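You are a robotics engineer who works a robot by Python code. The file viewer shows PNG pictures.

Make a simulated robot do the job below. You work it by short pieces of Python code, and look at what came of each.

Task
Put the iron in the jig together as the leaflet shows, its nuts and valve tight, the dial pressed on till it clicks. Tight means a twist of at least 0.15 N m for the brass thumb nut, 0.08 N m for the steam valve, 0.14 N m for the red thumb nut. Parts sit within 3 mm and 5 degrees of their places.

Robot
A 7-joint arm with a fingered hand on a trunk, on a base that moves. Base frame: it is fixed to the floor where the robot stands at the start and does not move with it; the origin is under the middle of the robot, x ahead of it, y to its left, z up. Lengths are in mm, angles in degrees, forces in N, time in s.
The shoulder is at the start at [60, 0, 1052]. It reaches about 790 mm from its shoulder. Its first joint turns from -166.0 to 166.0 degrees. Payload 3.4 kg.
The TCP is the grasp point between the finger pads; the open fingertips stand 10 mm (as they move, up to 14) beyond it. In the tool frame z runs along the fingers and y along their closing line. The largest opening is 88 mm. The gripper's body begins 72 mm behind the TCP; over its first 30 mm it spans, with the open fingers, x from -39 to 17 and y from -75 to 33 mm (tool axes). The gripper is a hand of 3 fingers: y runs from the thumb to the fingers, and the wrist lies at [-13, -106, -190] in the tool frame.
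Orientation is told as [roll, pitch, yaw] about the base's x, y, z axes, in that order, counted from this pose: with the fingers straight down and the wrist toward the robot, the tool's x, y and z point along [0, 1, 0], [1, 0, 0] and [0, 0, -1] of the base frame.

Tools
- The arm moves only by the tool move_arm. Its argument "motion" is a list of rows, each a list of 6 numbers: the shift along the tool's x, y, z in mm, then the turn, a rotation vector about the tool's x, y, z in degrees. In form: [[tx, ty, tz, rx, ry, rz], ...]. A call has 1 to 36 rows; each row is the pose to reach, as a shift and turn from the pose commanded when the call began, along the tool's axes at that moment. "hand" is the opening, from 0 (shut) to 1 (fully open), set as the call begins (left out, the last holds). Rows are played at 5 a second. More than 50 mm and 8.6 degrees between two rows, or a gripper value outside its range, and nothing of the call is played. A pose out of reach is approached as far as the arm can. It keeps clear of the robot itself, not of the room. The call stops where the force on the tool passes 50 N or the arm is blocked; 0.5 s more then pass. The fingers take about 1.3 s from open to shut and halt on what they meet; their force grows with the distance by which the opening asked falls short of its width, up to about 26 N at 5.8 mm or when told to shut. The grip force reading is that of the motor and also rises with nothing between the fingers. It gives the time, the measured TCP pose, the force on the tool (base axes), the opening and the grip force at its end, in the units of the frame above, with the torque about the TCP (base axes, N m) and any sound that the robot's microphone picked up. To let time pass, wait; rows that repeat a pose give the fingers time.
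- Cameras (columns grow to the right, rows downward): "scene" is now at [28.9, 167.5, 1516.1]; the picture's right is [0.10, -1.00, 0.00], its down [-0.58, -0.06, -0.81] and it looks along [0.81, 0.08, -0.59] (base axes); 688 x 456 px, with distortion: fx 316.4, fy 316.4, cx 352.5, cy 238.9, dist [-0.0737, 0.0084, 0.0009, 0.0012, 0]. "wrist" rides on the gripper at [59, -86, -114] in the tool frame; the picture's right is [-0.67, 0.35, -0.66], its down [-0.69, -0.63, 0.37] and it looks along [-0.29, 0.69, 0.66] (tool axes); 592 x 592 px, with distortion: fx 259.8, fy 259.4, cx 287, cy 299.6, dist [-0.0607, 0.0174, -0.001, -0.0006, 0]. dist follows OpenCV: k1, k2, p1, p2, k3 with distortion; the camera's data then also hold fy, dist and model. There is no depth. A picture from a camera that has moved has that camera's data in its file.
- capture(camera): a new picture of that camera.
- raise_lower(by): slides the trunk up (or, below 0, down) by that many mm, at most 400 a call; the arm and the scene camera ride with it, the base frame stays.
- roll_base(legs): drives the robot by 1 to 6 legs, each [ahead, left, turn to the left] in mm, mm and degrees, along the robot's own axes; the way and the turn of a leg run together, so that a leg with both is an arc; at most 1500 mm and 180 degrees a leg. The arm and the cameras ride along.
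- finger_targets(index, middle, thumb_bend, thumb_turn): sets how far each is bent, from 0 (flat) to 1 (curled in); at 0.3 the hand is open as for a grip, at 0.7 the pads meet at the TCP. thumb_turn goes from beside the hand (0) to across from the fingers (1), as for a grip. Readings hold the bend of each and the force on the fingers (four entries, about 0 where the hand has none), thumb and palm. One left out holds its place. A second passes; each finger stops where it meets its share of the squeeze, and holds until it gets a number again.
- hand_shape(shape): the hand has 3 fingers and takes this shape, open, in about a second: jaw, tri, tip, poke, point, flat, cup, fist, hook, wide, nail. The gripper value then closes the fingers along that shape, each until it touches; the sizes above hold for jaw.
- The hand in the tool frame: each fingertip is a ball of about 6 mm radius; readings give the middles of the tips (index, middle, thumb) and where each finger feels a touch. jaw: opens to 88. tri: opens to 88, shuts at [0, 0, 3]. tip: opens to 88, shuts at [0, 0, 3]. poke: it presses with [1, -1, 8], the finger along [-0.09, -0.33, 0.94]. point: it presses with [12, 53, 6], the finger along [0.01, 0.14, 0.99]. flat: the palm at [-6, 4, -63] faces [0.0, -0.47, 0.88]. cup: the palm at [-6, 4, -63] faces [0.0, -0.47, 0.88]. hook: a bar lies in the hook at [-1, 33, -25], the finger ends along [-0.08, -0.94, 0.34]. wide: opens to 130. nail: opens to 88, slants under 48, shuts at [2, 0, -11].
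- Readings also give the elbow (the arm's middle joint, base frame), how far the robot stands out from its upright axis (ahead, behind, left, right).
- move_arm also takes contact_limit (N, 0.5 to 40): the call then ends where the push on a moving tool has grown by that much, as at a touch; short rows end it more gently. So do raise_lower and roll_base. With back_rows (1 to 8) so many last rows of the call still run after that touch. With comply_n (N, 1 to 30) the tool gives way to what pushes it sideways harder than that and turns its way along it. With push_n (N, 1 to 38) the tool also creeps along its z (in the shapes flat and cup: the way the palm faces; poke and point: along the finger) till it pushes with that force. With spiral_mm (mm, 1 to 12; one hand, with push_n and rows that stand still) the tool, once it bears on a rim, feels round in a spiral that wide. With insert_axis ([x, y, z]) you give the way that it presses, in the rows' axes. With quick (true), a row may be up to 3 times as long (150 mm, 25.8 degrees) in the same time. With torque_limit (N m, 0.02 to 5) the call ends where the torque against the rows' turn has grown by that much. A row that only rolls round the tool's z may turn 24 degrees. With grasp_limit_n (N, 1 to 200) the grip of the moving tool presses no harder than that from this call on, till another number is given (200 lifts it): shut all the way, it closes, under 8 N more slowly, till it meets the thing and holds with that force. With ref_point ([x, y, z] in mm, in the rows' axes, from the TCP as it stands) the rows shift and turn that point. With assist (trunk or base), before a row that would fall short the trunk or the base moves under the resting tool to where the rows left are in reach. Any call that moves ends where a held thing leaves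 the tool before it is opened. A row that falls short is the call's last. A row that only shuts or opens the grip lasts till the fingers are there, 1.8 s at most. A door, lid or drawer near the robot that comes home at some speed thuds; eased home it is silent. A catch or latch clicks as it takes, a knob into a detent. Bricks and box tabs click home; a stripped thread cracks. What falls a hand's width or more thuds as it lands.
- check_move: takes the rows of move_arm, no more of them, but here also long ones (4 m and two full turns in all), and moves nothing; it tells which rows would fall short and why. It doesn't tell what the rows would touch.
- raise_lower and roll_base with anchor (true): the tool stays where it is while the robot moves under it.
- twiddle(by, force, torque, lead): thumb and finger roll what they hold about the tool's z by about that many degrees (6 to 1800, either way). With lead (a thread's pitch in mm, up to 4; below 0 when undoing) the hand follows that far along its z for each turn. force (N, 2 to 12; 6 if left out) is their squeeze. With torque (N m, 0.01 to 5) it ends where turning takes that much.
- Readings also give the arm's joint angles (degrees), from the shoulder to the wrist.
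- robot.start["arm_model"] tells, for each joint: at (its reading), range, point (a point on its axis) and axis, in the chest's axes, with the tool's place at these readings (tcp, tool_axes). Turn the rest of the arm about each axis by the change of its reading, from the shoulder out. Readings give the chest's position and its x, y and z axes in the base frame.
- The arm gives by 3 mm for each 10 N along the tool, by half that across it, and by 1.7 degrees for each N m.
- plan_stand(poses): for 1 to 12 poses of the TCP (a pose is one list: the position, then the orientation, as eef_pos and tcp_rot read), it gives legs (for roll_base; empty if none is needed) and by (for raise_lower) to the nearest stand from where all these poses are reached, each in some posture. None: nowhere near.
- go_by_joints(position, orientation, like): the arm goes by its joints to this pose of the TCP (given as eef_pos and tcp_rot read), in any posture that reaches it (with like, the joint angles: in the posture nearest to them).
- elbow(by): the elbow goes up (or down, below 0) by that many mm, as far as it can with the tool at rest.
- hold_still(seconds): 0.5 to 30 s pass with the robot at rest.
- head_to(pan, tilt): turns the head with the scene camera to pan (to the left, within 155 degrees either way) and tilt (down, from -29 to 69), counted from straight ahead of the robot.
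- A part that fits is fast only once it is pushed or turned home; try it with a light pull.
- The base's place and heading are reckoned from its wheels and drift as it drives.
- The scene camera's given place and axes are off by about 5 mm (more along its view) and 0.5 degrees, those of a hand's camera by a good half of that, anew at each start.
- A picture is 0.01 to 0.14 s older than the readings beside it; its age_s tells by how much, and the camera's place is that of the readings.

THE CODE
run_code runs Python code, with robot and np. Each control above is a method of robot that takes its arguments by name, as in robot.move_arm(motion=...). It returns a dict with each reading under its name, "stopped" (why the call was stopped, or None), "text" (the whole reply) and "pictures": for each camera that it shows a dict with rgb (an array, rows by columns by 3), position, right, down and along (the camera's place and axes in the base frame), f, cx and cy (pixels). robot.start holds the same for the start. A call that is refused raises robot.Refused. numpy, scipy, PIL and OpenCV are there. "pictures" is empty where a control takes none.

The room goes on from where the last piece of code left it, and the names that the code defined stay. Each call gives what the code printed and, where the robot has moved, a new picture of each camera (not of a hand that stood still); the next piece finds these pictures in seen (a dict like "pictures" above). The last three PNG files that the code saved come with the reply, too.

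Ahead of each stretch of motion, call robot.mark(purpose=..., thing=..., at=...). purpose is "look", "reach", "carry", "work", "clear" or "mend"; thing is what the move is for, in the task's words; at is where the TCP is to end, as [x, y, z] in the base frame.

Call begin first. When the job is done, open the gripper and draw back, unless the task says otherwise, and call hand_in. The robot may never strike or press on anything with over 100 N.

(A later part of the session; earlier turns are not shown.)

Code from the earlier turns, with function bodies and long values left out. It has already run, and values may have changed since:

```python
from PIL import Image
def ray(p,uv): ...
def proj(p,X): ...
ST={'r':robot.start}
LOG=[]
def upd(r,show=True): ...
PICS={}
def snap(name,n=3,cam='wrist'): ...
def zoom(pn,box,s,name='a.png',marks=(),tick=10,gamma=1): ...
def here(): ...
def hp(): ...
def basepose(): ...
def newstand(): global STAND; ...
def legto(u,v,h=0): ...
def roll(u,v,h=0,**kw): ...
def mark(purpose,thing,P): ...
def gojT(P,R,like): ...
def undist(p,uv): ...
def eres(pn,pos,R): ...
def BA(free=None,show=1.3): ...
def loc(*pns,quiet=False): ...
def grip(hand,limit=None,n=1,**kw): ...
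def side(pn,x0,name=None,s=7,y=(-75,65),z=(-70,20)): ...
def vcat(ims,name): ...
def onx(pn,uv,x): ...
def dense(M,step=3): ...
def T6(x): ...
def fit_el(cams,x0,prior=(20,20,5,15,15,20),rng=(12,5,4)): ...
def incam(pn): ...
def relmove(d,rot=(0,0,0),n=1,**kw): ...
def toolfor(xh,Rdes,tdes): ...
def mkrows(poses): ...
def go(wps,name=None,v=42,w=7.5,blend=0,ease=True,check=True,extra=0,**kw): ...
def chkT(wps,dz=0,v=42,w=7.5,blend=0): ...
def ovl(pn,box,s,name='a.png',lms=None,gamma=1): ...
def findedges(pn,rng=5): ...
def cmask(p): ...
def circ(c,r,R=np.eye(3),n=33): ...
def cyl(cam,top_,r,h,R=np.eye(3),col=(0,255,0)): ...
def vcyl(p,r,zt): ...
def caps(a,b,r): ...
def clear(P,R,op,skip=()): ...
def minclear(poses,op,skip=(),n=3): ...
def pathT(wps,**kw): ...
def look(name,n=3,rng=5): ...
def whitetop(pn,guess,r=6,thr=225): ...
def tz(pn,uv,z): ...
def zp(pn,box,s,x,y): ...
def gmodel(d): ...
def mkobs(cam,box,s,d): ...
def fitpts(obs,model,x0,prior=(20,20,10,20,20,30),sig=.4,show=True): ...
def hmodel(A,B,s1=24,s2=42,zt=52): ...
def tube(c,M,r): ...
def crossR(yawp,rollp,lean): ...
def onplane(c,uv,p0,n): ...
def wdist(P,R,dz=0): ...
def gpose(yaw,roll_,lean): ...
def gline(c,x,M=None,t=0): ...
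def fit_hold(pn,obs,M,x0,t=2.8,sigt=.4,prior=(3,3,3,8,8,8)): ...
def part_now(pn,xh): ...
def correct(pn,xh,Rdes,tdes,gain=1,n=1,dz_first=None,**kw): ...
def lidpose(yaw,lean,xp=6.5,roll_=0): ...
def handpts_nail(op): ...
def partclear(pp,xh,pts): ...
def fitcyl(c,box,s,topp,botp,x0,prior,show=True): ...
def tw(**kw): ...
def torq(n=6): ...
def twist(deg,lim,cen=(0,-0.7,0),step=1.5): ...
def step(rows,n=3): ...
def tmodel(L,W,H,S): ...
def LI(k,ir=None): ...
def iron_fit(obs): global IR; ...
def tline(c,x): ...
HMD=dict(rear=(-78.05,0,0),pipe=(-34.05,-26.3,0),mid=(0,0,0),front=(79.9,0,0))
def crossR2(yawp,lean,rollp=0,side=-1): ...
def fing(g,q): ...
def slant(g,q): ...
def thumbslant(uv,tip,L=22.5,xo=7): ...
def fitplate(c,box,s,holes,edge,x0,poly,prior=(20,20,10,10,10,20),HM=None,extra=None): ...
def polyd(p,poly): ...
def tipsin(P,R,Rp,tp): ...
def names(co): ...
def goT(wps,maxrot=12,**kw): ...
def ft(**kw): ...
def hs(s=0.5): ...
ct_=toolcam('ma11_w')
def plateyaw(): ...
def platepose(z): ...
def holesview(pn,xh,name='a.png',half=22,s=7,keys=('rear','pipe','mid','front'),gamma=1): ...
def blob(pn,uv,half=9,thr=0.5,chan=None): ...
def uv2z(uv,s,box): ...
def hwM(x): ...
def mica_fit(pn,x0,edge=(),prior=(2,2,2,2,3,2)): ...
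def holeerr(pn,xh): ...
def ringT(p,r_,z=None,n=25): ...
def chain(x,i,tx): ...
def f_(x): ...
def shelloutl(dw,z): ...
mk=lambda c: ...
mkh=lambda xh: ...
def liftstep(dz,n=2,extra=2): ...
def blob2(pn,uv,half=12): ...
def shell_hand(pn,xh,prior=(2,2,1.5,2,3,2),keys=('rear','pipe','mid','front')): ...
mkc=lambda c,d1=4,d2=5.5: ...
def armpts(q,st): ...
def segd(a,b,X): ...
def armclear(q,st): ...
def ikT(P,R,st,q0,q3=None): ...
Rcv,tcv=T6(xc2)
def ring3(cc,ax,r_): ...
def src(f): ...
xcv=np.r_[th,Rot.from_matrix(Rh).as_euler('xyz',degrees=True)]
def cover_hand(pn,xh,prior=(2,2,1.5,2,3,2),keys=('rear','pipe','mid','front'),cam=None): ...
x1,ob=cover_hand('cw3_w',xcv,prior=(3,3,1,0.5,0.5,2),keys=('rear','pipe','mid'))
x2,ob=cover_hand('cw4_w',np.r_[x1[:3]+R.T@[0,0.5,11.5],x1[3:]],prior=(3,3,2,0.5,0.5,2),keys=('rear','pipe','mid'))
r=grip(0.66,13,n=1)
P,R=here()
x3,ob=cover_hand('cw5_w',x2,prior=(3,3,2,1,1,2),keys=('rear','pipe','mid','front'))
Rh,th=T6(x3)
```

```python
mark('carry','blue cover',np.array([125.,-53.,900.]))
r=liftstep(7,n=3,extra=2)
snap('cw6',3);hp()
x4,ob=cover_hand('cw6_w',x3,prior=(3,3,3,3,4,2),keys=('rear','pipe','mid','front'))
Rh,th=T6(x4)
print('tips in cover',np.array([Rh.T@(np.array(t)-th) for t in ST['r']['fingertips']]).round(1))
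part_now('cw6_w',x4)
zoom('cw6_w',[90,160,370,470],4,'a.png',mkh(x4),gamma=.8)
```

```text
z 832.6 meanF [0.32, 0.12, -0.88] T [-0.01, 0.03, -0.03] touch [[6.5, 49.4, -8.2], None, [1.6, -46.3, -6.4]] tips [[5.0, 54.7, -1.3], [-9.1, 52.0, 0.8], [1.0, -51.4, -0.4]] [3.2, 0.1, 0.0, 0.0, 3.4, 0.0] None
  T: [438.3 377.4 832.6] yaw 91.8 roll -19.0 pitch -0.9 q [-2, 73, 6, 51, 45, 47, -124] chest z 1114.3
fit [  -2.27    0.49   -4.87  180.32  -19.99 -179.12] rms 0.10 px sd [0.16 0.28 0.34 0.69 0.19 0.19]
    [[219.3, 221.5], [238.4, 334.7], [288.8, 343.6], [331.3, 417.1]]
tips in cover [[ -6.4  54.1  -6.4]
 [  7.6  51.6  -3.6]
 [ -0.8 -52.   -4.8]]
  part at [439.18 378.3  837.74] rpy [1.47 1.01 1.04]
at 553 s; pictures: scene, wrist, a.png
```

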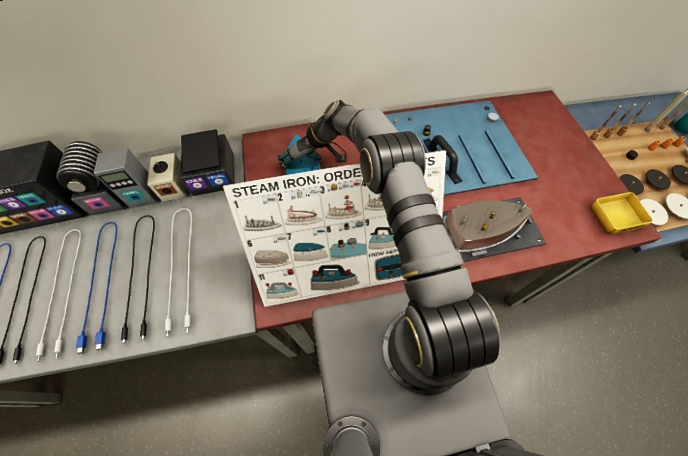

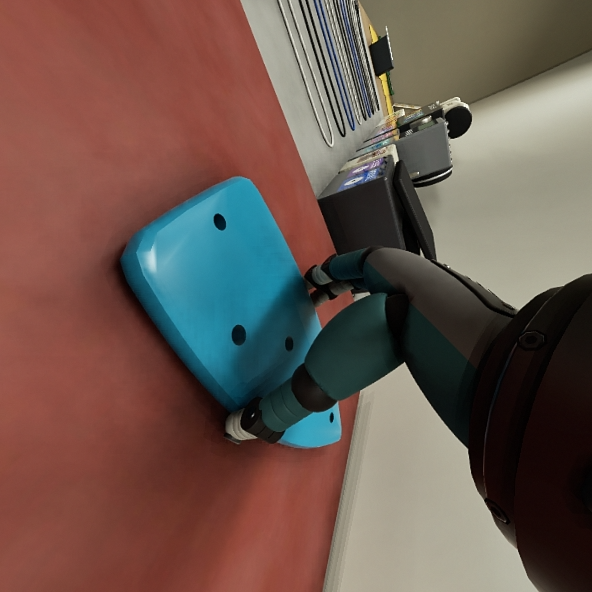

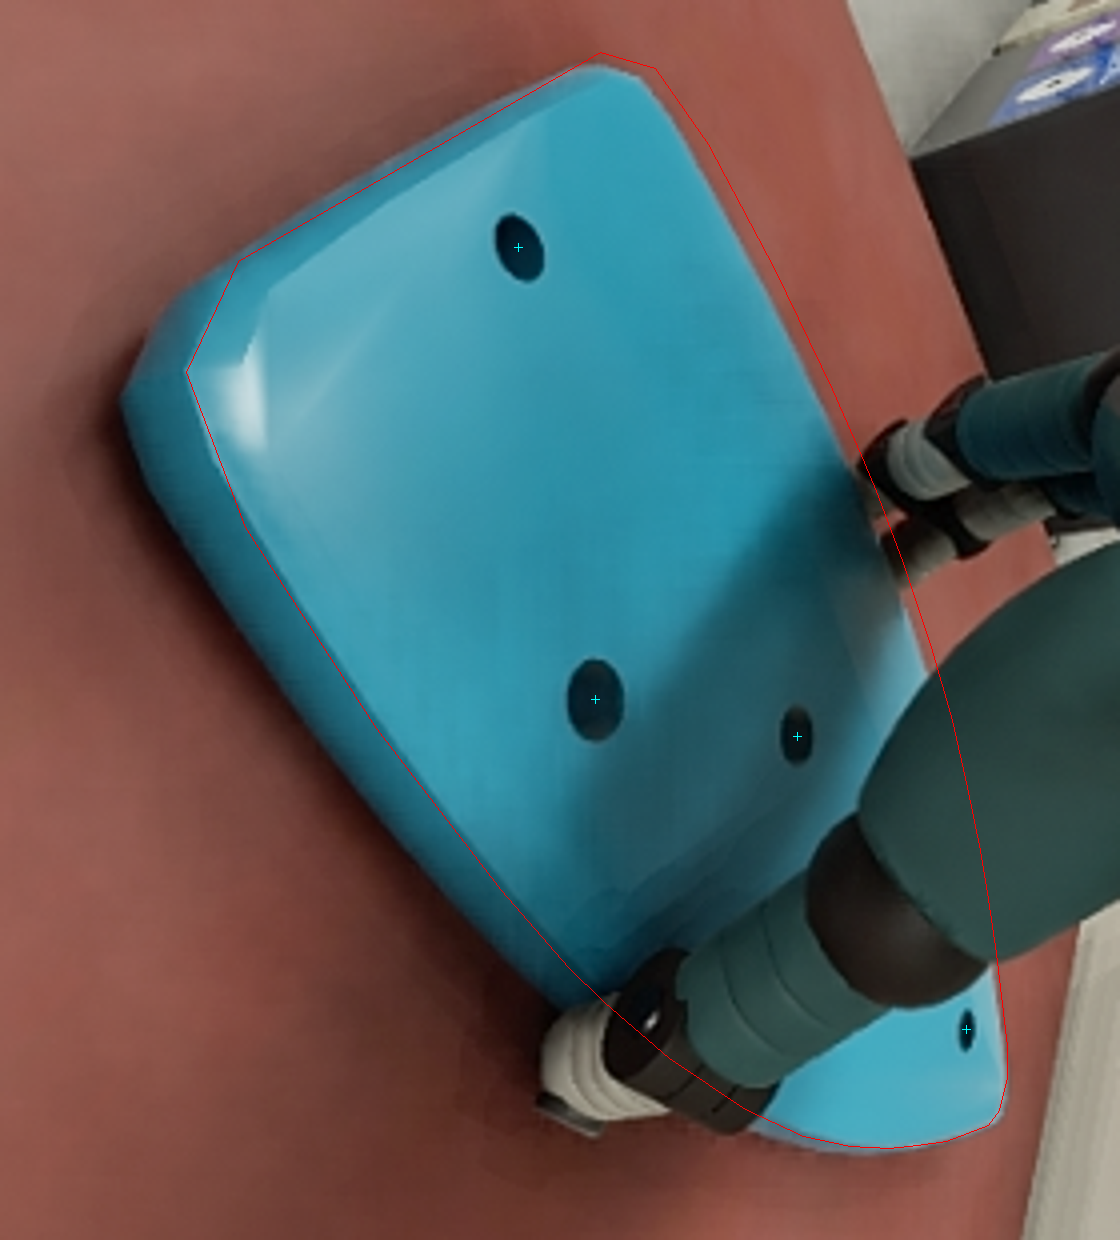

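```python
for h in LOG[-3:]:
    print({k:h.get(k) for k in ('time','opening','grasp_force','bend','finger forces','fingertips','touch','stopped')})
print(ST['r']['text'])
# earlier wide grips with a load
for i,h in enumerate(LOG):
    if h.get('shape')=='wide' and h.get('grasp_force',0)>2: print(i,h['time'],h['opening'],h['grasp_force'],h['bend'],h['finger forces'],h.get('touch'),h['fingertips'])
```

```text
{'time': 549.9, 'opening': 107.1, 'grasp_force': 0.0, 'bend': [0.24, 0.24, 0.0, 1.0], 'finger forces': [0.0, 0.0, 0.0, 0.1, 0.0, 0.0], 'fingertips': [[5.4, 58.8, -2.4], [-9.5, 59.8, -2.8], [0.0, -59.0, -3.3]], 'touch': None, 'stopped': None}
{'time': 551.2, 'opening': 96.9, 'grasp_force': 13.2, 'bend': [0.29, 0.29, 0.38, 0.98], 'finger forces': [7.8, 1.2, 0.0, 0.0, 10.5, 0.1], 'fingertips': [[4.8, 53.1, -0.1], [-9.3, 50.7, 1.0], [-0.7, -51.6, 0.2]], 'touch': [[5.8, 49.5, -6.3], [-7.9, 46.1, 0.5], [0.9, -50.0, -4.0]], 'stopped': None}
{'time': 552.7, 'opening': 97.1, 'grasp_force': 7.6, 'bend': [0.28, 0.29, 0.38, 0.97], 'finger forces': [3.2, 0.1, 0.0, 0.0, 3.4, 0.0], 'fingertips': [[5.0, 54.7, -1.3], [-9.1, 52.0, 0.8], [1.0, -51.4, -0.4]], 'touch': [[6.5, 49.4, -8.2], None, [1.6, -46.3, -6.4]], 'stopped': None}
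time: 552.7
eef_pos: [740.4, 690.7, 832.6]
tcp_rot: [-19.0, -0.9, 103.8]
contact_force: [0.3, -0.4, -1.8]
mean force: [0.32, 0.12, -0.88]
ft_torque: [-0.01, 0.03, -0.03]
opening: 97.1
grasp_force: 7.6
shape: wide
bend: [0.28, 0.29, 0.38, 0.97]
finger forces: [3.2, 0.1, 0.0, 0.0, 3.4, 0.0]
fingertips: [[5.0, 54.7, -1.3], [-9.1, 52.0, 0.8], [1.0, -51.4, -0.4]]
touch: [[6.5, 49.4, -8.2], -, [1.6, -46.3, -6.4]]
joint angles: [-2.2, 73.1, 6.3, 50.6, 45.3, 47.2, -124.3]
elbow: [453.7, 480.8, 1156.6]
joints allow a turn about the tool's z of: [40.0, -10.0]
trunk travel left (down, up): [-587.0, 3.0]
robot x, y, heading: [146.4, 409.5, 11.5]
stands out: [658.0, 277.0, 269.0, 276.0]
chest position: [145.6, 406.4, 1114.3]
chest axes: [[0.9791, 0.2032, -0.0003], [-0.2032, 0.9791, -0.0007], [0.0002, 0.0007, 1.0]]
head pan, tilt: [-11.9, 62.1]
162 411.1 107.5 13.2 [0.29, 0.26, 0.01, 1.0] [0.0, 0.0, 0.0, 0.0, 0.1, 0.1] None [[4.7, 53.4, -0.9], [-9.0, 56.4, -1.3], [1.7, -54.7, -2.3]]
164 414.7 83.4 6.2 [0.33, 0.37, 0.3, 0.97] [3.8, 5.5, 0.0, 0.1, 7.6, 0.0] [[6.3, 39.2, 2.5], [-9.4, 39.0, 3.2], [0.1, -46.5, 0.5]] [[5.9, 44.7, 4.6], [-8.7, 43.4, 2.9], [-0.3, -50.6, 1.5]]
165 416.2 71.4 6.2 [0.39, 0.45, 0.36, 0.98] [0.0, 0.1, 0.0, 0.0, 0.1, 0.0] None [[5.6, 38.0, 5.0], [-9.3, 33.3, 3.2], [0.8, -36.0, 4.8]]
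205 480.3 101.7 12.2 [0.26, 0.28, 0.03, 1.0] [6.7, 3.3, 0.0, 0.0, 9.1, 0.1] [[5.4, 53.0, -2.1], [-7.3, 49.8, 2.6], [-1.6, -53.9, -0.1]] [[5.4, 56.4, -2.3], [-9.6, 53.5, 0.5], [-2.3, -56.7, -1.6]]
207 482.9 103.0 12.2 [0.24, 0.27, 0.0, 1.0] [10.6, 2.4, 0.0, 0.0, 11.0, 0.1] [[6.8, 52.9, -6.7], [-8.1, 51.4, -0.6], [0.8, -55.2, -5.2]] [[4.4, 57.7, -2.1], [-9.3, 55.7, -0.5], [-1.1, -58.5, -3.8]]
208 484.8 90.2 12.0 [0.29, 0.34, 0.38, 0.98] [9.1, 1.7, 0.0, 0.0, 11.0, 0.0] [[5.0, 47.0, 1.8], [-6.7, 44.7, 8.5], [-1.5, -53.4, 5.3]] [[5.1, 50.5, 2.7], [-9.6, 45.7, 3.6], [-0.6, -50.7, 0.0]]
212 490.0 101.2 25.8 [0.27, 0.28, 0.0, 1.0] [22.3, 10.3, 0.0, 0.0, 31.0, 0.0] [[6.6, 52.4, -11.6], [-8.9, 49.9, 1.2], [0.4, -56.6, -7.9]] [[4.9, 55.1, -1.7], [-9.1, 52.9, 0.9], [0.2, -61.0, -3.7]]
213 490.9 100.6 25.6 [0.27, 0.28, 0.0, 0.99] [21.2, 10.4, 0.0, 0.1, 29.9, 0.1] [[4.9, 51.5, -10.0], [-8.6, 50.1, 2.0], [1.0, -57.5, -7.0]] [[4.0, 56.0, -2.5], [-10.0, 52.3, 1.8], [0.2, -61.0, -3.7]]
214 491.9 99.1 25.8 [0.28, 0.29, 0.0, 0.98] [20.8, 9.1, 0.1, 0.0, 27.2, 0.0] [[5.7, 50.1, -11.1], [-8.8, 47.7, 2.2], [1.7, -57.9, -3.8]] [[5.0, 54.4, -0.7], [-9.9, 50.6, 1.9], [0.2, -61.0, -3.7]]
215 492.7 98.0 26.1 [0.28, 0.29, 0.0, 0.98] [20.7, 9.5, 0.0, 0.0, 29.0, 0.0] [[4.7, 49.8, -9.3], [-8.9, 48.4, 1.6], [0.9, -58.3, -5.0]] [[5.4, 54.1, -0.8], [-8.6, 51.7, 2.2], [-0.8, -62.7, -4.3]]
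216 496.5 96.4 26.1 [0.29, 0.31, 0.0, 0.95] [18.1, 8.0, 0.0, 0.0, 28.8, 0.0] [[3.9, 48.1, -7.9], [-9.7, 47.3, 2.9], [3.7, -58.5, -4.1]] [[2.9, 51.7, -0.1], [-11.7, 49.8, 3.4], [2.9, -61.0, -3.8]]
221 505.5 99.3 26.2 [0.27, 0.28, 0.03, 0.98] [17.1, 8.8, 0.1, 0.0, 24.6, 0.0] [[4.8, 52.4, -4.9], [-9.5, 50.4, 0.7], [-0.2, -53.7, -8.5]] [[5.2, 56.2, -0.9], [-9.1, 53.3, 0.5], [0.0, -57.9, -3.1]]
222 506.4 98.2 26.3 [0.27, 0.28, 0.06, 0.98] [17.0, 8.9, 0.1, 0.0, 25.6, 0.0] [[6.3, 52.6, -4.5], [-7.7, 49.5, 1.2], [0.9, -54.3, -8.5]] [[5.7, 55.1, -0.3], [-9.2, 52.9, 1.8], [1.1, -58.3, -3.0]]
223 507.3 97.1 25.5 [0.26, 0.28, 0.08, 0.97] [17.4, 9.6, 0.1, 0.0, 27.2, 0.1] [[5.3, 52.2, -4.1], [-7.7, 50.0, 1.9], [3.4, -52.4, -7.9]] [[5.1, 56.5, -1.5], [-9.2, 52.9, 1.8], [1.0, -57.6, -1.6]]
224 508.6 96.2 26.2 [0.27, 0.28, 0.1, 0.97] [16.7, 9.5, 0.0, 0.1, 26.4, 0.0] [[6.8, 52.0, -3.7], [-8.8, 50.0, 1.7], [1.9, -53.6, -6.7]] [[4.7, 54.4, -0.5], [-9.2, 52.9, 1.8], [1.0, -57.6, -1.6]]
225 510.6 96.1 25.9 [0.27, 0.28, 0.1, 0.97] [18.0, 10.4, 0.0, 0.0, 28.4, 0.0] [[5.3, 51.7, -3.4], [-8.5, 50.2, 1.7], [0.9, -54.2, -7.2]] [[4.7, 54.4, -0.5], [-9.2, 52.9, 1.8], [1.0, -57.6, -1.6]]
226 512.3 95.8 25.8 [0.26, 0.28, 0.14, 0.98] [17.1, 11.2, 0.0, 0.0, 28.3, 0.0] [[6.1, 52.2, -3.5], [-7.4, 51.2, 2.4], [-0.2, -53.1, -7.2]] [[6.1, 55.9, -0.8], [-7.6, 54.2, 1.6], [0.0, -57.2, -1.5]]
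227 517.9 95.9 26.3 [0.27, 0.28, 0.11, 0.98] [16.7, 11.9, 0.0, 0.0, 28.6, 0.0] [[5.6, 52.8, -4.4], [-7.4, 49.5, 2.6], [1.5, -55.0, -7.7]] [[5.5, 55.4, -0.8], [-9.5, 53.6, 2.7], [-0.2, -58.1, -2.2]]
228 520.0 95.4 26.2 [0.27, 0.28, 0.11, 0.97] [16.2, 11.6, 0.0, 0.0, 27.8, 0.0] [[4.4, 52.0, -3.4], [-7.8, 50.7, 2.5], [2.4, -53.1, -8.2]] [[5.5, 55.4, -0.8], [-9.5, 53.6, 2.7], [1.5, -58.2, -1.7]]
229 522.7 96.0 26.0 [0.27, 0.28, 0.09, 0.97] [16.4, 11.4, 0.0, 0.0, 27.6, 0.0] [[4.3, 51.0, -2.8], [-7.8, 48.9, 2.4], [0.4, -53.8, -6.5]] [[5.5, 55.4, -0.8], [-9.7, 51.7, 3.1], [0.1, -57.9, -3.0]]
230 525.4 96.0 25.5 [0.27, 0.28, 0.09, 0.97] [16.3, 11.3, 0.1, 0.0, 27.5, 0.0] [[4.7, 50.8, -3.0], [-8.6, 49.6, 3.1], [0.6, -54.3, -6.8]] [[5.5, 55.4, -0.8], [-9.7, 51.7, 3.1], [0.1, -57.9, -3.0]]
231 528.1 96.0 26.2 [0.28, 0.29, 0.09, 0.97] [16.0, 11.2, 0.0, 0.0, 28.1, 0.0] [[5.0, 51.2, -3.1], [-9.2, 49.6, 2.8], [1.0, -54.1, -7.6]] [[4.3, 54.2, -1.4], [-9.7, 51.7, 3.1], [-0.4, -59.1, -3.0]]
232 530.3 96.0 25.8 [0.28, 0.29, 0.09, 0.97] [15.9, 11.6, 0.1, 0.1, 26.6, 0.1] [[5.1, 51.7, -2.6], [-9.4, 49.1, 2.9], [1.5, -53.9, -7.3]] [[4.3, 54.2, -1.4], [-9.7, 51.7, 3.1], [0.3, -57.7, -3.5]]
233 532.8 96.0 26.1 [0.28, 0.28, 0.09, 0.97] [16.1, 11.7, 0.1, 0.1, 26.2, 0.0] [[4.5, 50.5, -2.7], [-9.3, 49.0, 2.5], [0.8, -53.6, -6.7]] [[4.3, 54.2, -1.4], [-9.7, 51.7, 3.1], [0.3, -57.7, -3.5]]
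234 534.4 95.2 26.6 [0.28, 0.29, 0.09, 0.97] [15.8, 11.1, 0.0, 0.1, 26.2, 0.0] [[5.2, 50.6, -2.6], [-9.0, 49.8, 3.3], [1.2, -53.6, -6.4]] [[4.2, 53.9, -1.7], [-9.7, 51.7, 3.1], [0.3, -57.7, -3.5]]
243 551.2 96.9 13.2 [0.29, 0.29, 0.38, 0.98] [7.8, 1.2, 0.0, 0.0, 10.5, 0.1] [[5.8, 49.5, -6.3], [-7.9, 46.1, 0.5], [0.9, -50.0, -4.0]] [[4.8, 53.1, -0.1], [-9.3, 50.7, 1.0], [-0.7, -51.6, 0.2]]
244 552.7 97.1 7.6 [0.28, 0.29, 0.38, 0.97] [3.2, 0.1, 0.0, 0.0, 3.4, 0.0] [[6.5, 49.4, -8.2], None, [1.6, -46.3, -6.4]] [[5.0, 54.7, -1.3], [-9.1, 52.0, 0.8], [1.0, -51.4, -0.4]]
at 553 s; pictures: none, as the robot has not moved
```

```python
r=grip(0.64,16,n=3)
print(r.get('touch'),r['bend'])
snap('cw7',3)
x5,ob=cover_hand('cw7_w',x4,prior=(3,3,3,3,4,2),keys=('rear','pipe','mid','front'))
Rh,th=T6(x5)
print('tips in cover',np.array([Rh.T@(np.array(t)-th) for t in ST['r']['fingertips']]).round(1))
part_now('cw7_w',x5)
zoom('cw7_w',[90,160,370,470],4,'a.png',mkh(x5),gamma=.8)
```

```text
t 554.9 pos [740.2, 691.1, 833.1] rot [-19.0, -1.1, 103.8] F [-0.4, -0.6, 2.4] T [0.21, 0.0, 0.01] open 84.9 gf 9.7 stop None
    {'mean force': [0.03, -0.25, 1.2], 'touch': [[5.6, 48.3, -1.9], [-8.9, 47.6, 3.7], [0.6, -46.0, -3.3]], "joints allow a turn about the tool's z of": [40.0, -10.0]}
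  tips [[5.8, 51.9, -0.1], [-8.9, 51.0, 2.3], [-0.3, -48.6, 1.2]] ff [6.2, 2.2, 0.0, 0.0, 8.2, 0.0]
[[5.6, 48.3, -1.9], [-8.9, 47.6, 3.7], [0.6, -46.0, -3.3]] [0.29, 0.3, 0.36, 0.97]
fit [  -0.14    2.37   -0.53  179.94  -20.43 -181.82] rms 0.66 px sd [0.16 0.36 0.39 0.71 0.22 0.23]
    [[210.1, 224.5], [233.2, 335.0], [283.0, 342.7], [326.0, 409.1]]
tips in cover [[ -3.9  49.7  -1.9]
 [ 10.6  48.3   1. ]
 [ -0.8 -51.   -2.2]]
  part at [438.15 380.99 833.32] rpy [0.42 1.38 3.52]
at 555 s; pictures: scene, wrist, a.png
```

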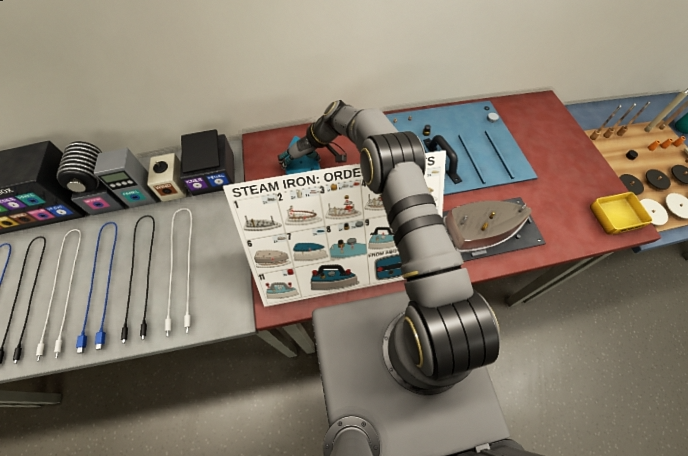

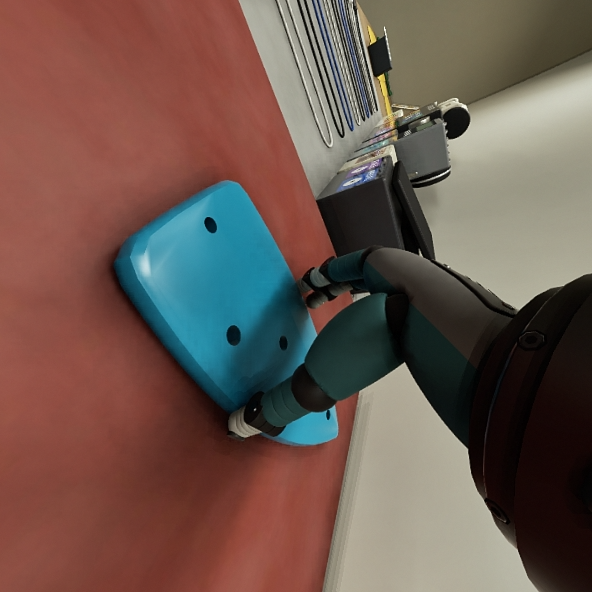

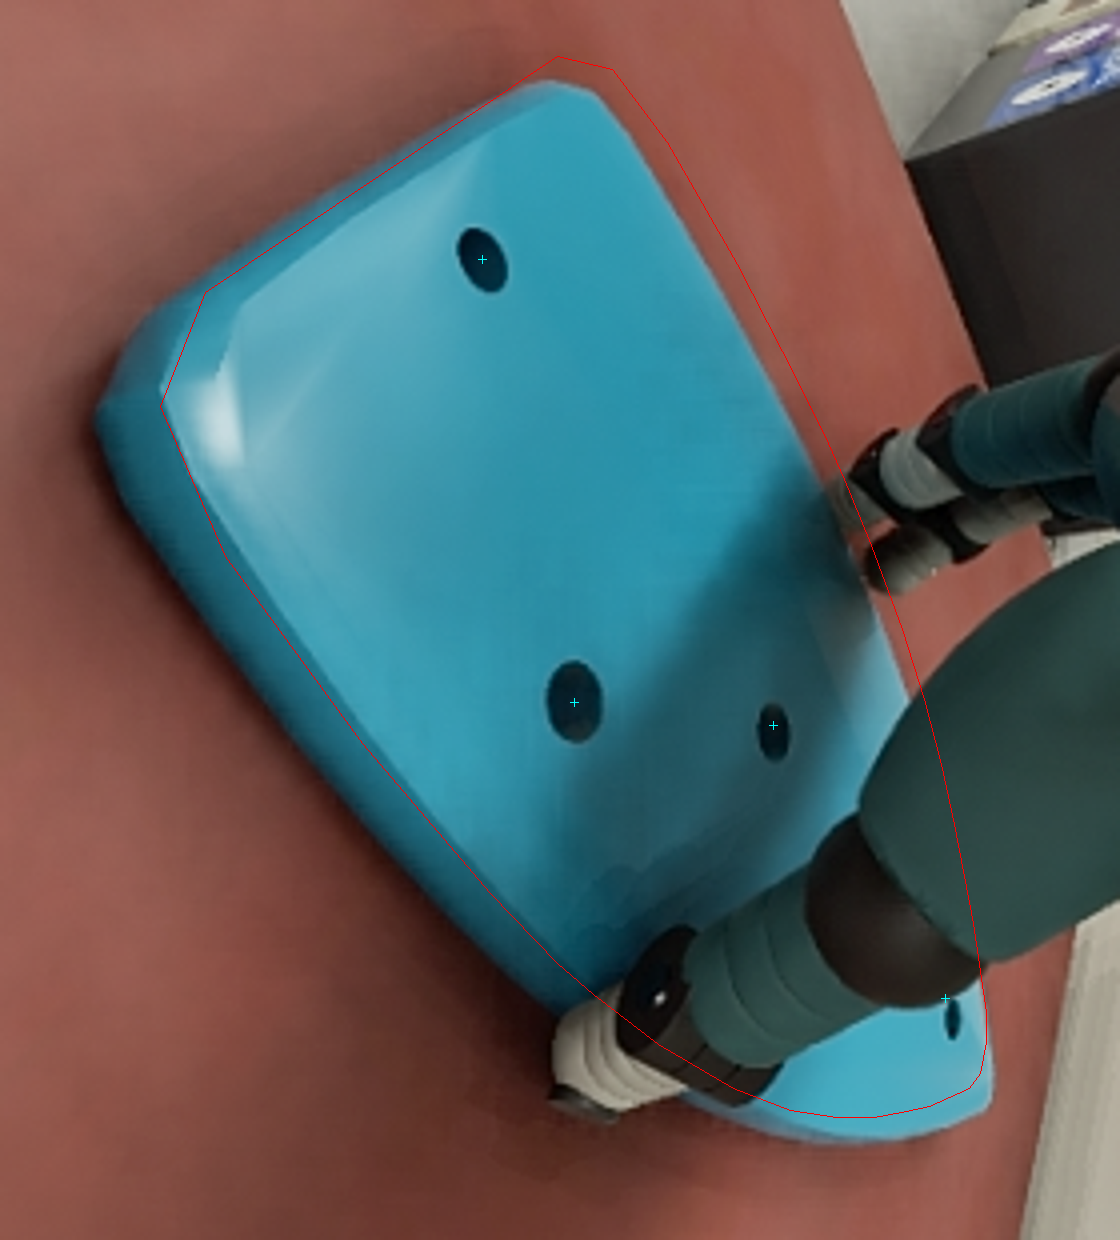

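```python
print([k for k in PICS if k.startswith('sh') or k.startswith('cw') or k.startswith('cv')])
ims=[]
for pn in ['cw4_w','cw5_w','cw6_w','cw7_w']:
    ims.append(zoom(pn,[205,365,325,475],5,None,gamma=0.6))
o=Image.new('RGB',(1200,1100))
for i,im in enumerate(ims): o.paste(im,((i%2)*600,(i//2)*550))
o.save('a.png')
ims=[]
for pn in ['cw4_w','cw5_w','cw6_w','cw7_w']:
    ims.append(zoom(pn,[290,240,365,310],8,None,gamma=0.6))
o=Image.new('RGB',(1200,1120))
for i,im in enumerate(ims): o.paste(im,((i%2)*600,(i//2)*560))
o.save('b.png')
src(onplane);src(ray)
```

```text
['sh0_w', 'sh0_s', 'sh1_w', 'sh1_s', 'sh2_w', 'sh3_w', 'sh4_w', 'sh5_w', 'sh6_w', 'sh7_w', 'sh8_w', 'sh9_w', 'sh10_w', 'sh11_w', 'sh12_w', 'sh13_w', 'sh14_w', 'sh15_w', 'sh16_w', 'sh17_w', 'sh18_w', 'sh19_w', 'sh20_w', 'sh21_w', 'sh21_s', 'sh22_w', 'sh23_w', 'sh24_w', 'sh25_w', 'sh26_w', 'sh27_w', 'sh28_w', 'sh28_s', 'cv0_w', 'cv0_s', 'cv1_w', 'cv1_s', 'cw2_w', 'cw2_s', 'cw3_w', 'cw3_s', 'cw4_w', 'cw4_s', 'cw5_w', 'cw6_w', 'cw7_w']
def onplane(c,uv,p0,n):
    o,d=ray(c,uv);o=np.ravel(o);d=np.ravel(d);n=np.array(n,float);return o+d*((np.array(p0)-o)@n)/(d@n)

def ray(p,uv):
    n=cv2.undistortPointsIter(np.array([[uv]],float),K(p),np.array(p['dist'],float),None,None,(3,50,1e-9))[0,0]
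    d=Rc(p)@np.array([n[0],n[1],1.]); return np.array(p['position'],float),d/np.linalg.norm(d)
at 555 s; pictures: a.png, b.png
```

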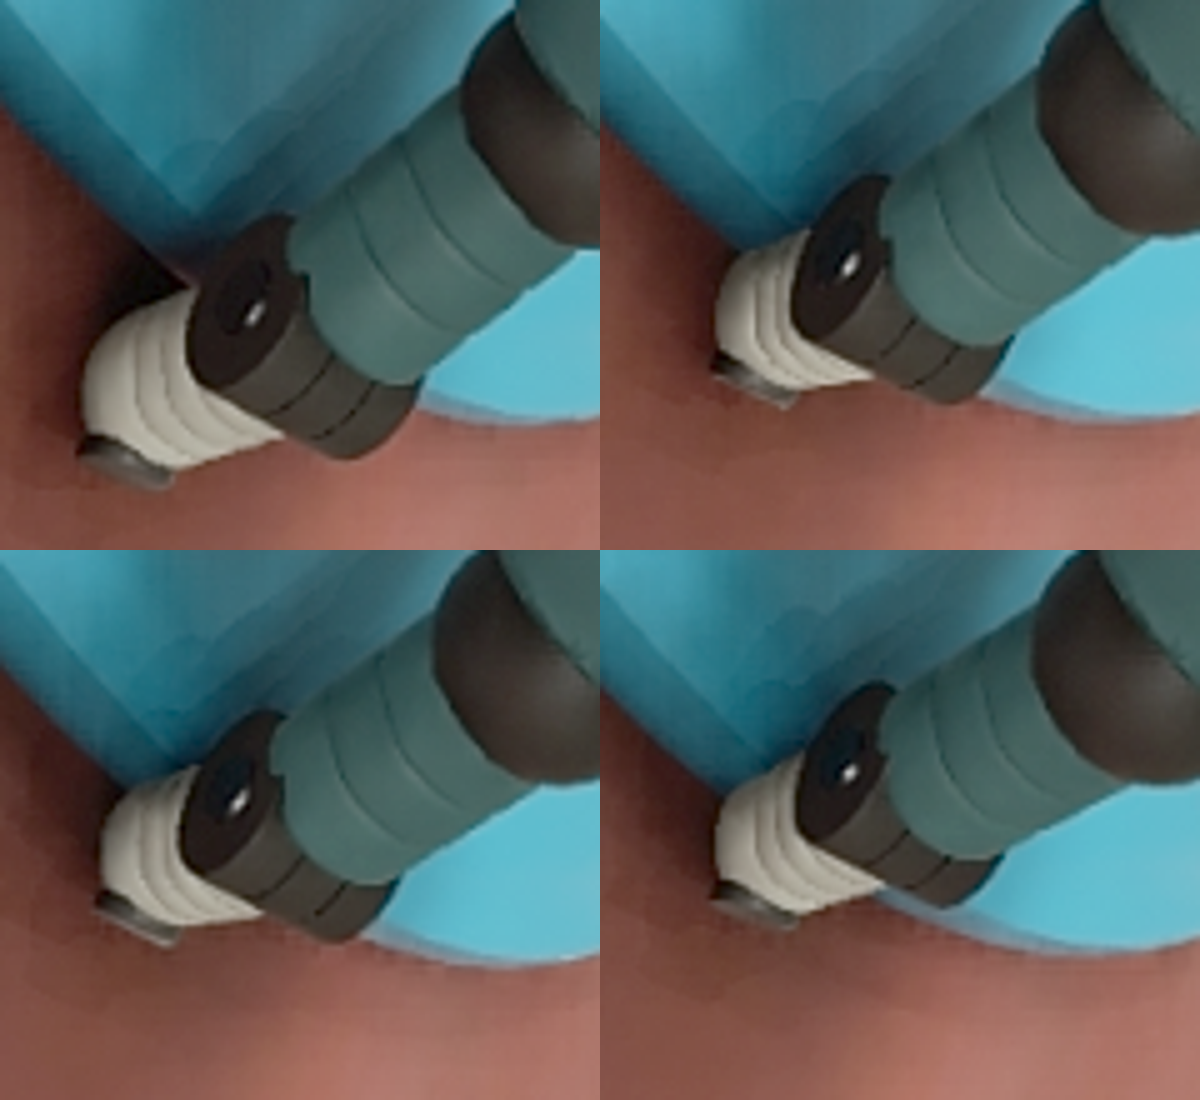

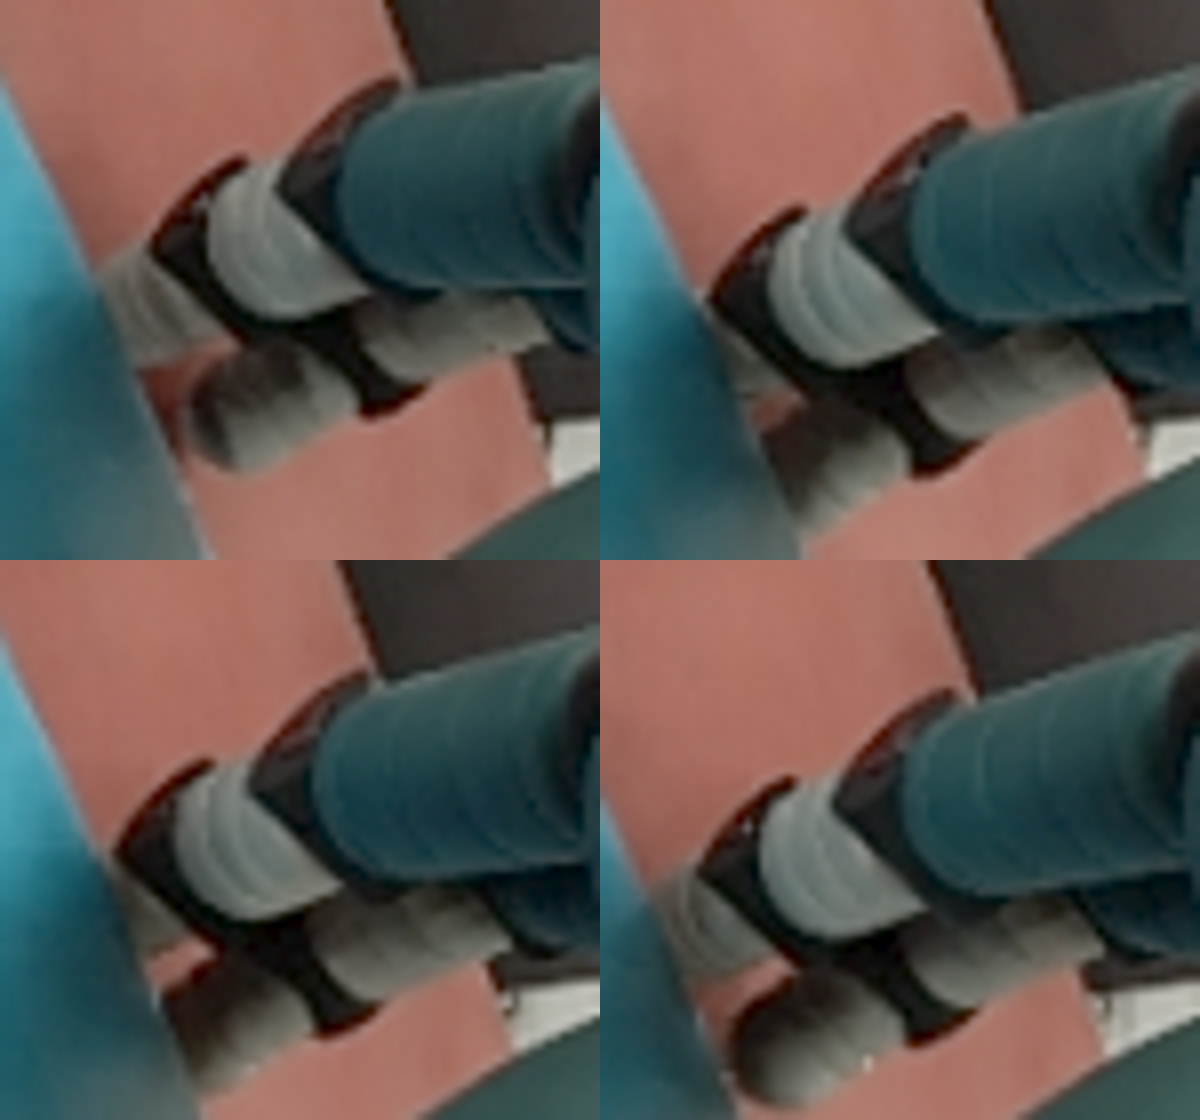

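```python
J={'cw4':((253.1,424.1),(229.5,457.1)),'cw5':((252.5,414.9),(235.5,441.5)),'cw6':((250.5,412.5),(231.9,437.9)),'cw7':((253.1,406.5),(234.9,436.1))}
for k,(j,n) in J.items():
    a=onplane(ct_,j,[8,0,0],[1,0,0]);b=onplane(ct_,n,[0,0,0],[1,0,0]);print(k,a.round(1),b.round(1),'slant of joint->nail',np.degrees(np.arctan2(-(b-a)[1],(b-a)[2])).round(1))
ims=[]
for pn in ['sh14_w','sh16_w','sh20_w','sh25_w']:
    ims.append(zoom(pn,[205,365,325,475],5,None,gamma=0.6))
o=Image.new('RGB',(1200,1100))
for i,im in enumerate(ims): o.paste(im,((i%2)*600,(i//2)*550))
o.save('a.png')
x6,ob=cover_hand('cw7_w',np.r_[x5[:3]+[-0.5,-1,0],x3[3:]],prior=(3,3,3,1,1,3),keys=('rear','pipe','mid'))
Rh,th=T6(x6)
print('tips in cover',np.array([Rh.T@(np.array(t)-th) for t in ST['r']['fingertips']]).round(1))
part_now('cw7_w',x6)
for i in (242,243,244,245): print(i,LOG[i]['eef_pos'])
```

```text
cw4 [  8.  -55.8 -23.8] [  0.  -65.4  -3.6] slant of joint->nail 25.4
cw5 [  8.  -51.7 -20.3] [  0.  -58.7  -2.3] slant of joint->nail 21.2
cw6 [  8.  -50.5 -17.9] [  0.  -57.1   2.3] slant of joint->nail 18.0
cw7 [  8.  -47.7 -17.7] [  0.  -56.2   0.4] slant of joint->nail 25.1
fit [  -0.52    1.16   -1.01  178.42  -19.48 -180.28] rms 0.11 px sd [0.19 0.38 0.41 0.82 0.39 0.4 ]
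    [[210.1, 224.5], [233.2, 335.0], [283.0, 342.7]]
tips in cover [[ -5.4  50.8  -1.5]
 [  9.2  49.8   1.1]
 [  0.3 -49.7  -3.6]]
  part at [438.4  379.76 833.87] rpy [-0.59  0.45  2.07]
242 [740.1, 689.8, 825.8]
243 [739.4, 690.4, 826.5]
244 [740.4, 690.7, 832.6]
245 [740.2, 691.1, 833.1]
at 555 s; pictures: a.png
```

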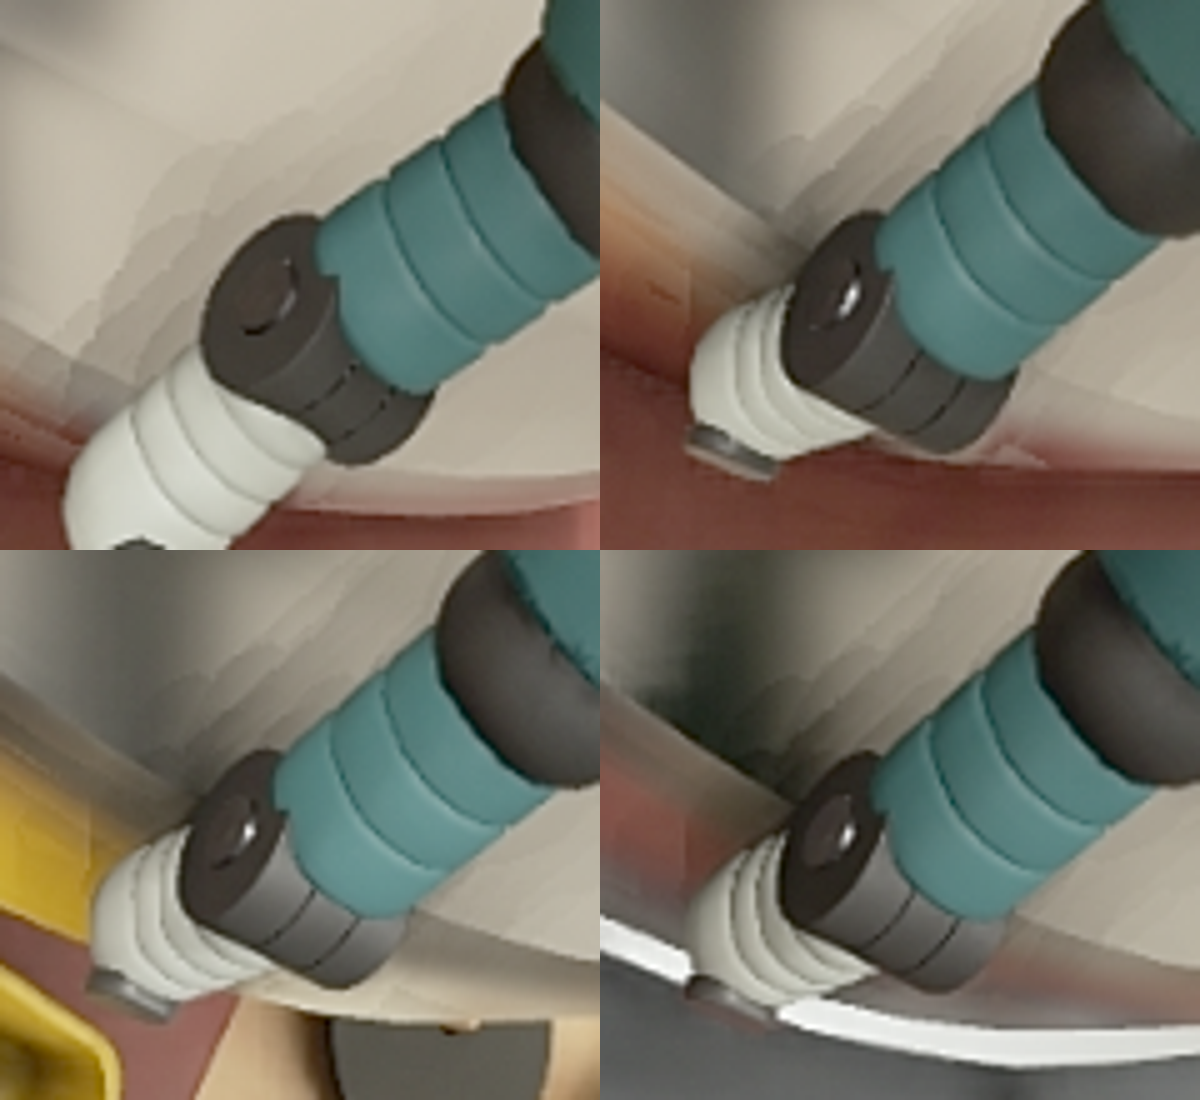

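```python
ims=[]
pl=['cw3_w','cw4_w','cw5_w','cw6_w','cw7_w','sh20_w']
tipsL={'cw3_w':LOG[241]['fingertips'],'cw4_w':LOG[242]['fingertips'],'cw5_w':LOG[243]['fingertips'],'cw6_w':LOG[244]['fingertips'],'cw7_w':LOG[245]['fingertips'],'sh20_w':LOG[226]['fingertips']}
for pn in pl:
    t_=np.array(tipsL[pn][0]);mk=[(proj(ct_,t_),(0,255,0))]
    for s_,col in ((-15,(255,0,0)),(0,(255,255,0)),(15,(0,255,255)),(30,(255,0,255))):
        j_=t_+15*np.array([0,-np.sin(np.radians(s_)),-np.cos(np.radians(s_))])
        a_=np.linspace(0,2*np.pi,25)
        if s_ in(0,): mk.append((proj(ct_,j_+np.c_[6.5+0*a_,6.5*np.cos(a_),6.5*np.sin(a_)]),col,'l'))
        mk.append((proj(ct_,j_+[6.5,0,0]),col))
    ims.append(zoom(pn,[292,250,342,300],10,None,mk,gamma=0.5))
o=Image.new('RGB',(1500,1000))
for i,im in enumerate(ims): o.paste(im,((i%3)*500,(i//3)*500))
o.save('a.png')
```

```text
at 555 s; pictures: a.png
```

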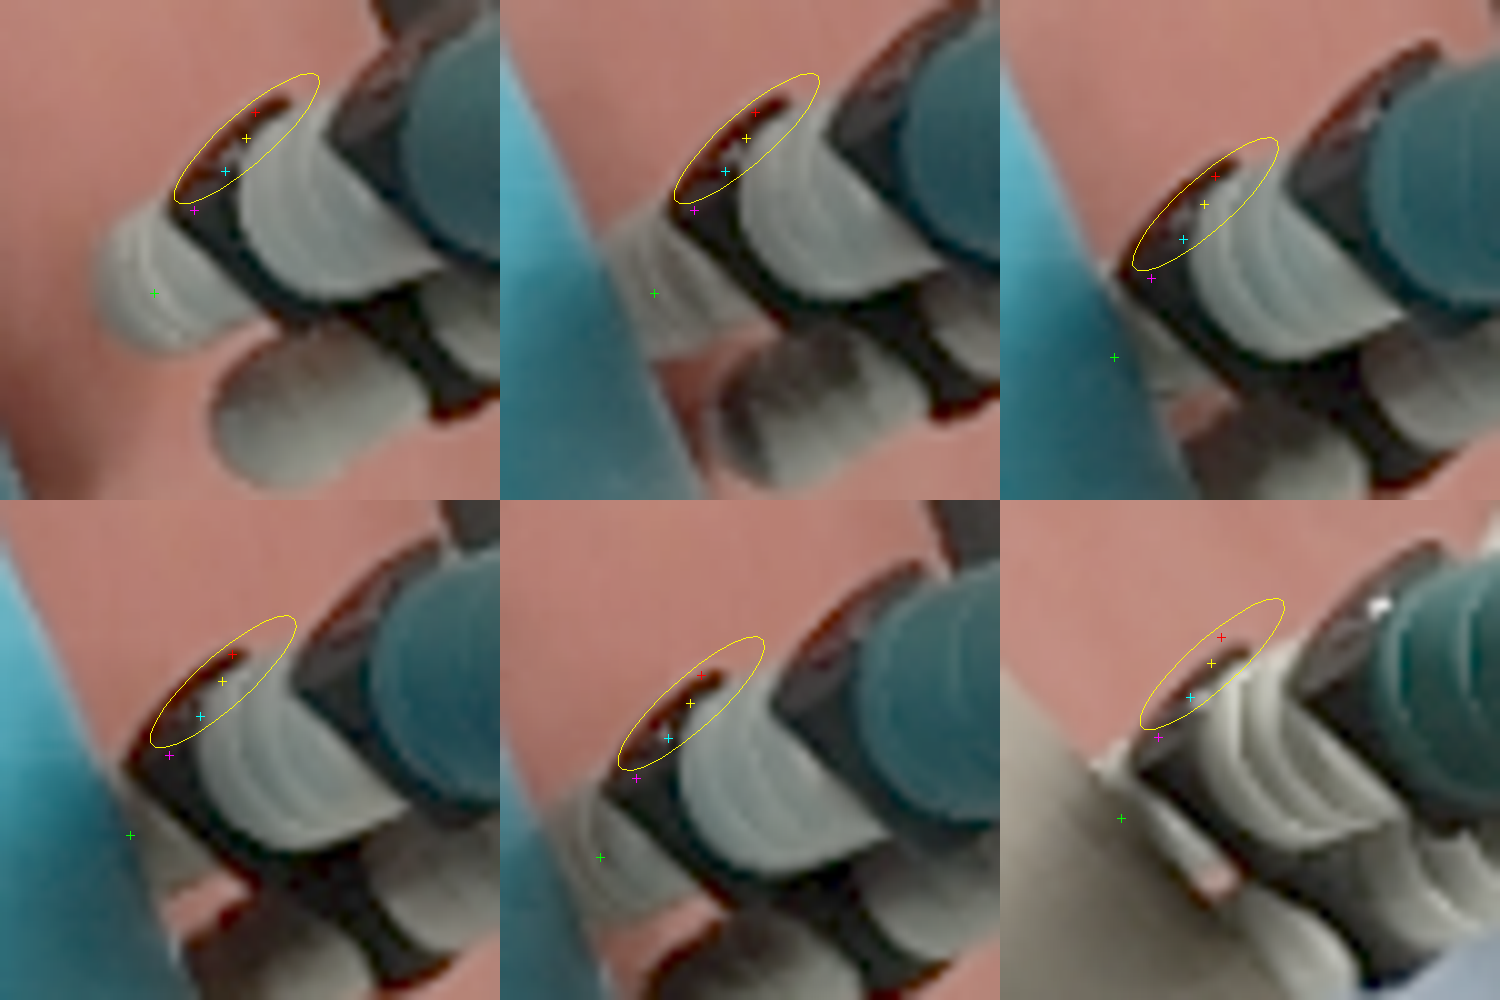

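```python
mark('mend','blue cover',np.array([437.5,377.8,825.5]))
P,R=here();dl=R.T@np.array([-0.7,0.3,-7.3])
rows=[[0,0,0,0,0,0]]*2+[list(map(float,np.r_[dl*f,0,0,0])) for f in (0.3,0.6,0.85,1,1)]
r=upd(robot.move_arm(motion=rows,hand=0.82,contact_limit=3));hp()
print(r['fingertips'],r['finger forces'],r.get('touch'))
snap('cw8',3)
x7,ob=cover_hand('cw8_w',np.r_[x2[:3]+[0,0.7,0],x3[3:]],prior=(3,3,2,0.5,0.5,2),keys=('rear','pipe','mid'))
Rh,th=T6(x7)
print('tips in cover',np.array([Rh.T@(np.array(t)-th) for t in ST['r']['fingertips']]).round(1))
part_now('cw8_w',x7)
zoom('cw8_w',[90,160,370,470],4,'a.png',mkh(x7),gamma=.8)
```

```text
t 557.3 pos [738.6, 692.1, 824.8] rot [-19.0, -0.7, 103.9] F [0.1, 0.0, 0.4] T [0.04, 0.0, 0.0] open 108.3 gf 0.0 stop None
    {"joints allow a turn about the tool's z of": [40.0, -10.0]}
  T: [436.8 379.2 824.8] yaw 91.9 roll -19.0 pitch -0.7 q [-2, 74, 6, 50, 45, 47, -125] chest z 1114.3
[[5.3, 58.7, -2.6], [-9.9, 60.2, -2.5], [-0.4, -59.6, -3.8]] [0.0, 0.0, 0.1, 0.0, 0.0, 0.0] None
fit [  -2.26    0.69   -7.04  179.64  -19.15 -179.77] rms 0.02 px sd [0.17 0.34 0.37 0.42 0.3  0.33]
    [[219.0, 220.0], [240.9, 334.0], [291.5, 342.5]]
tips in cover [[ -5.9  58.   -6.4]
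 [  8.5  59.6  -1.5]
 [ -0.5 -60.3  -4. ]]
  part at [436.93 379.97 832.  ] rpy [0.47 0.15 1.66]
at 557 s; pictures: scene, wrist, a.png
```

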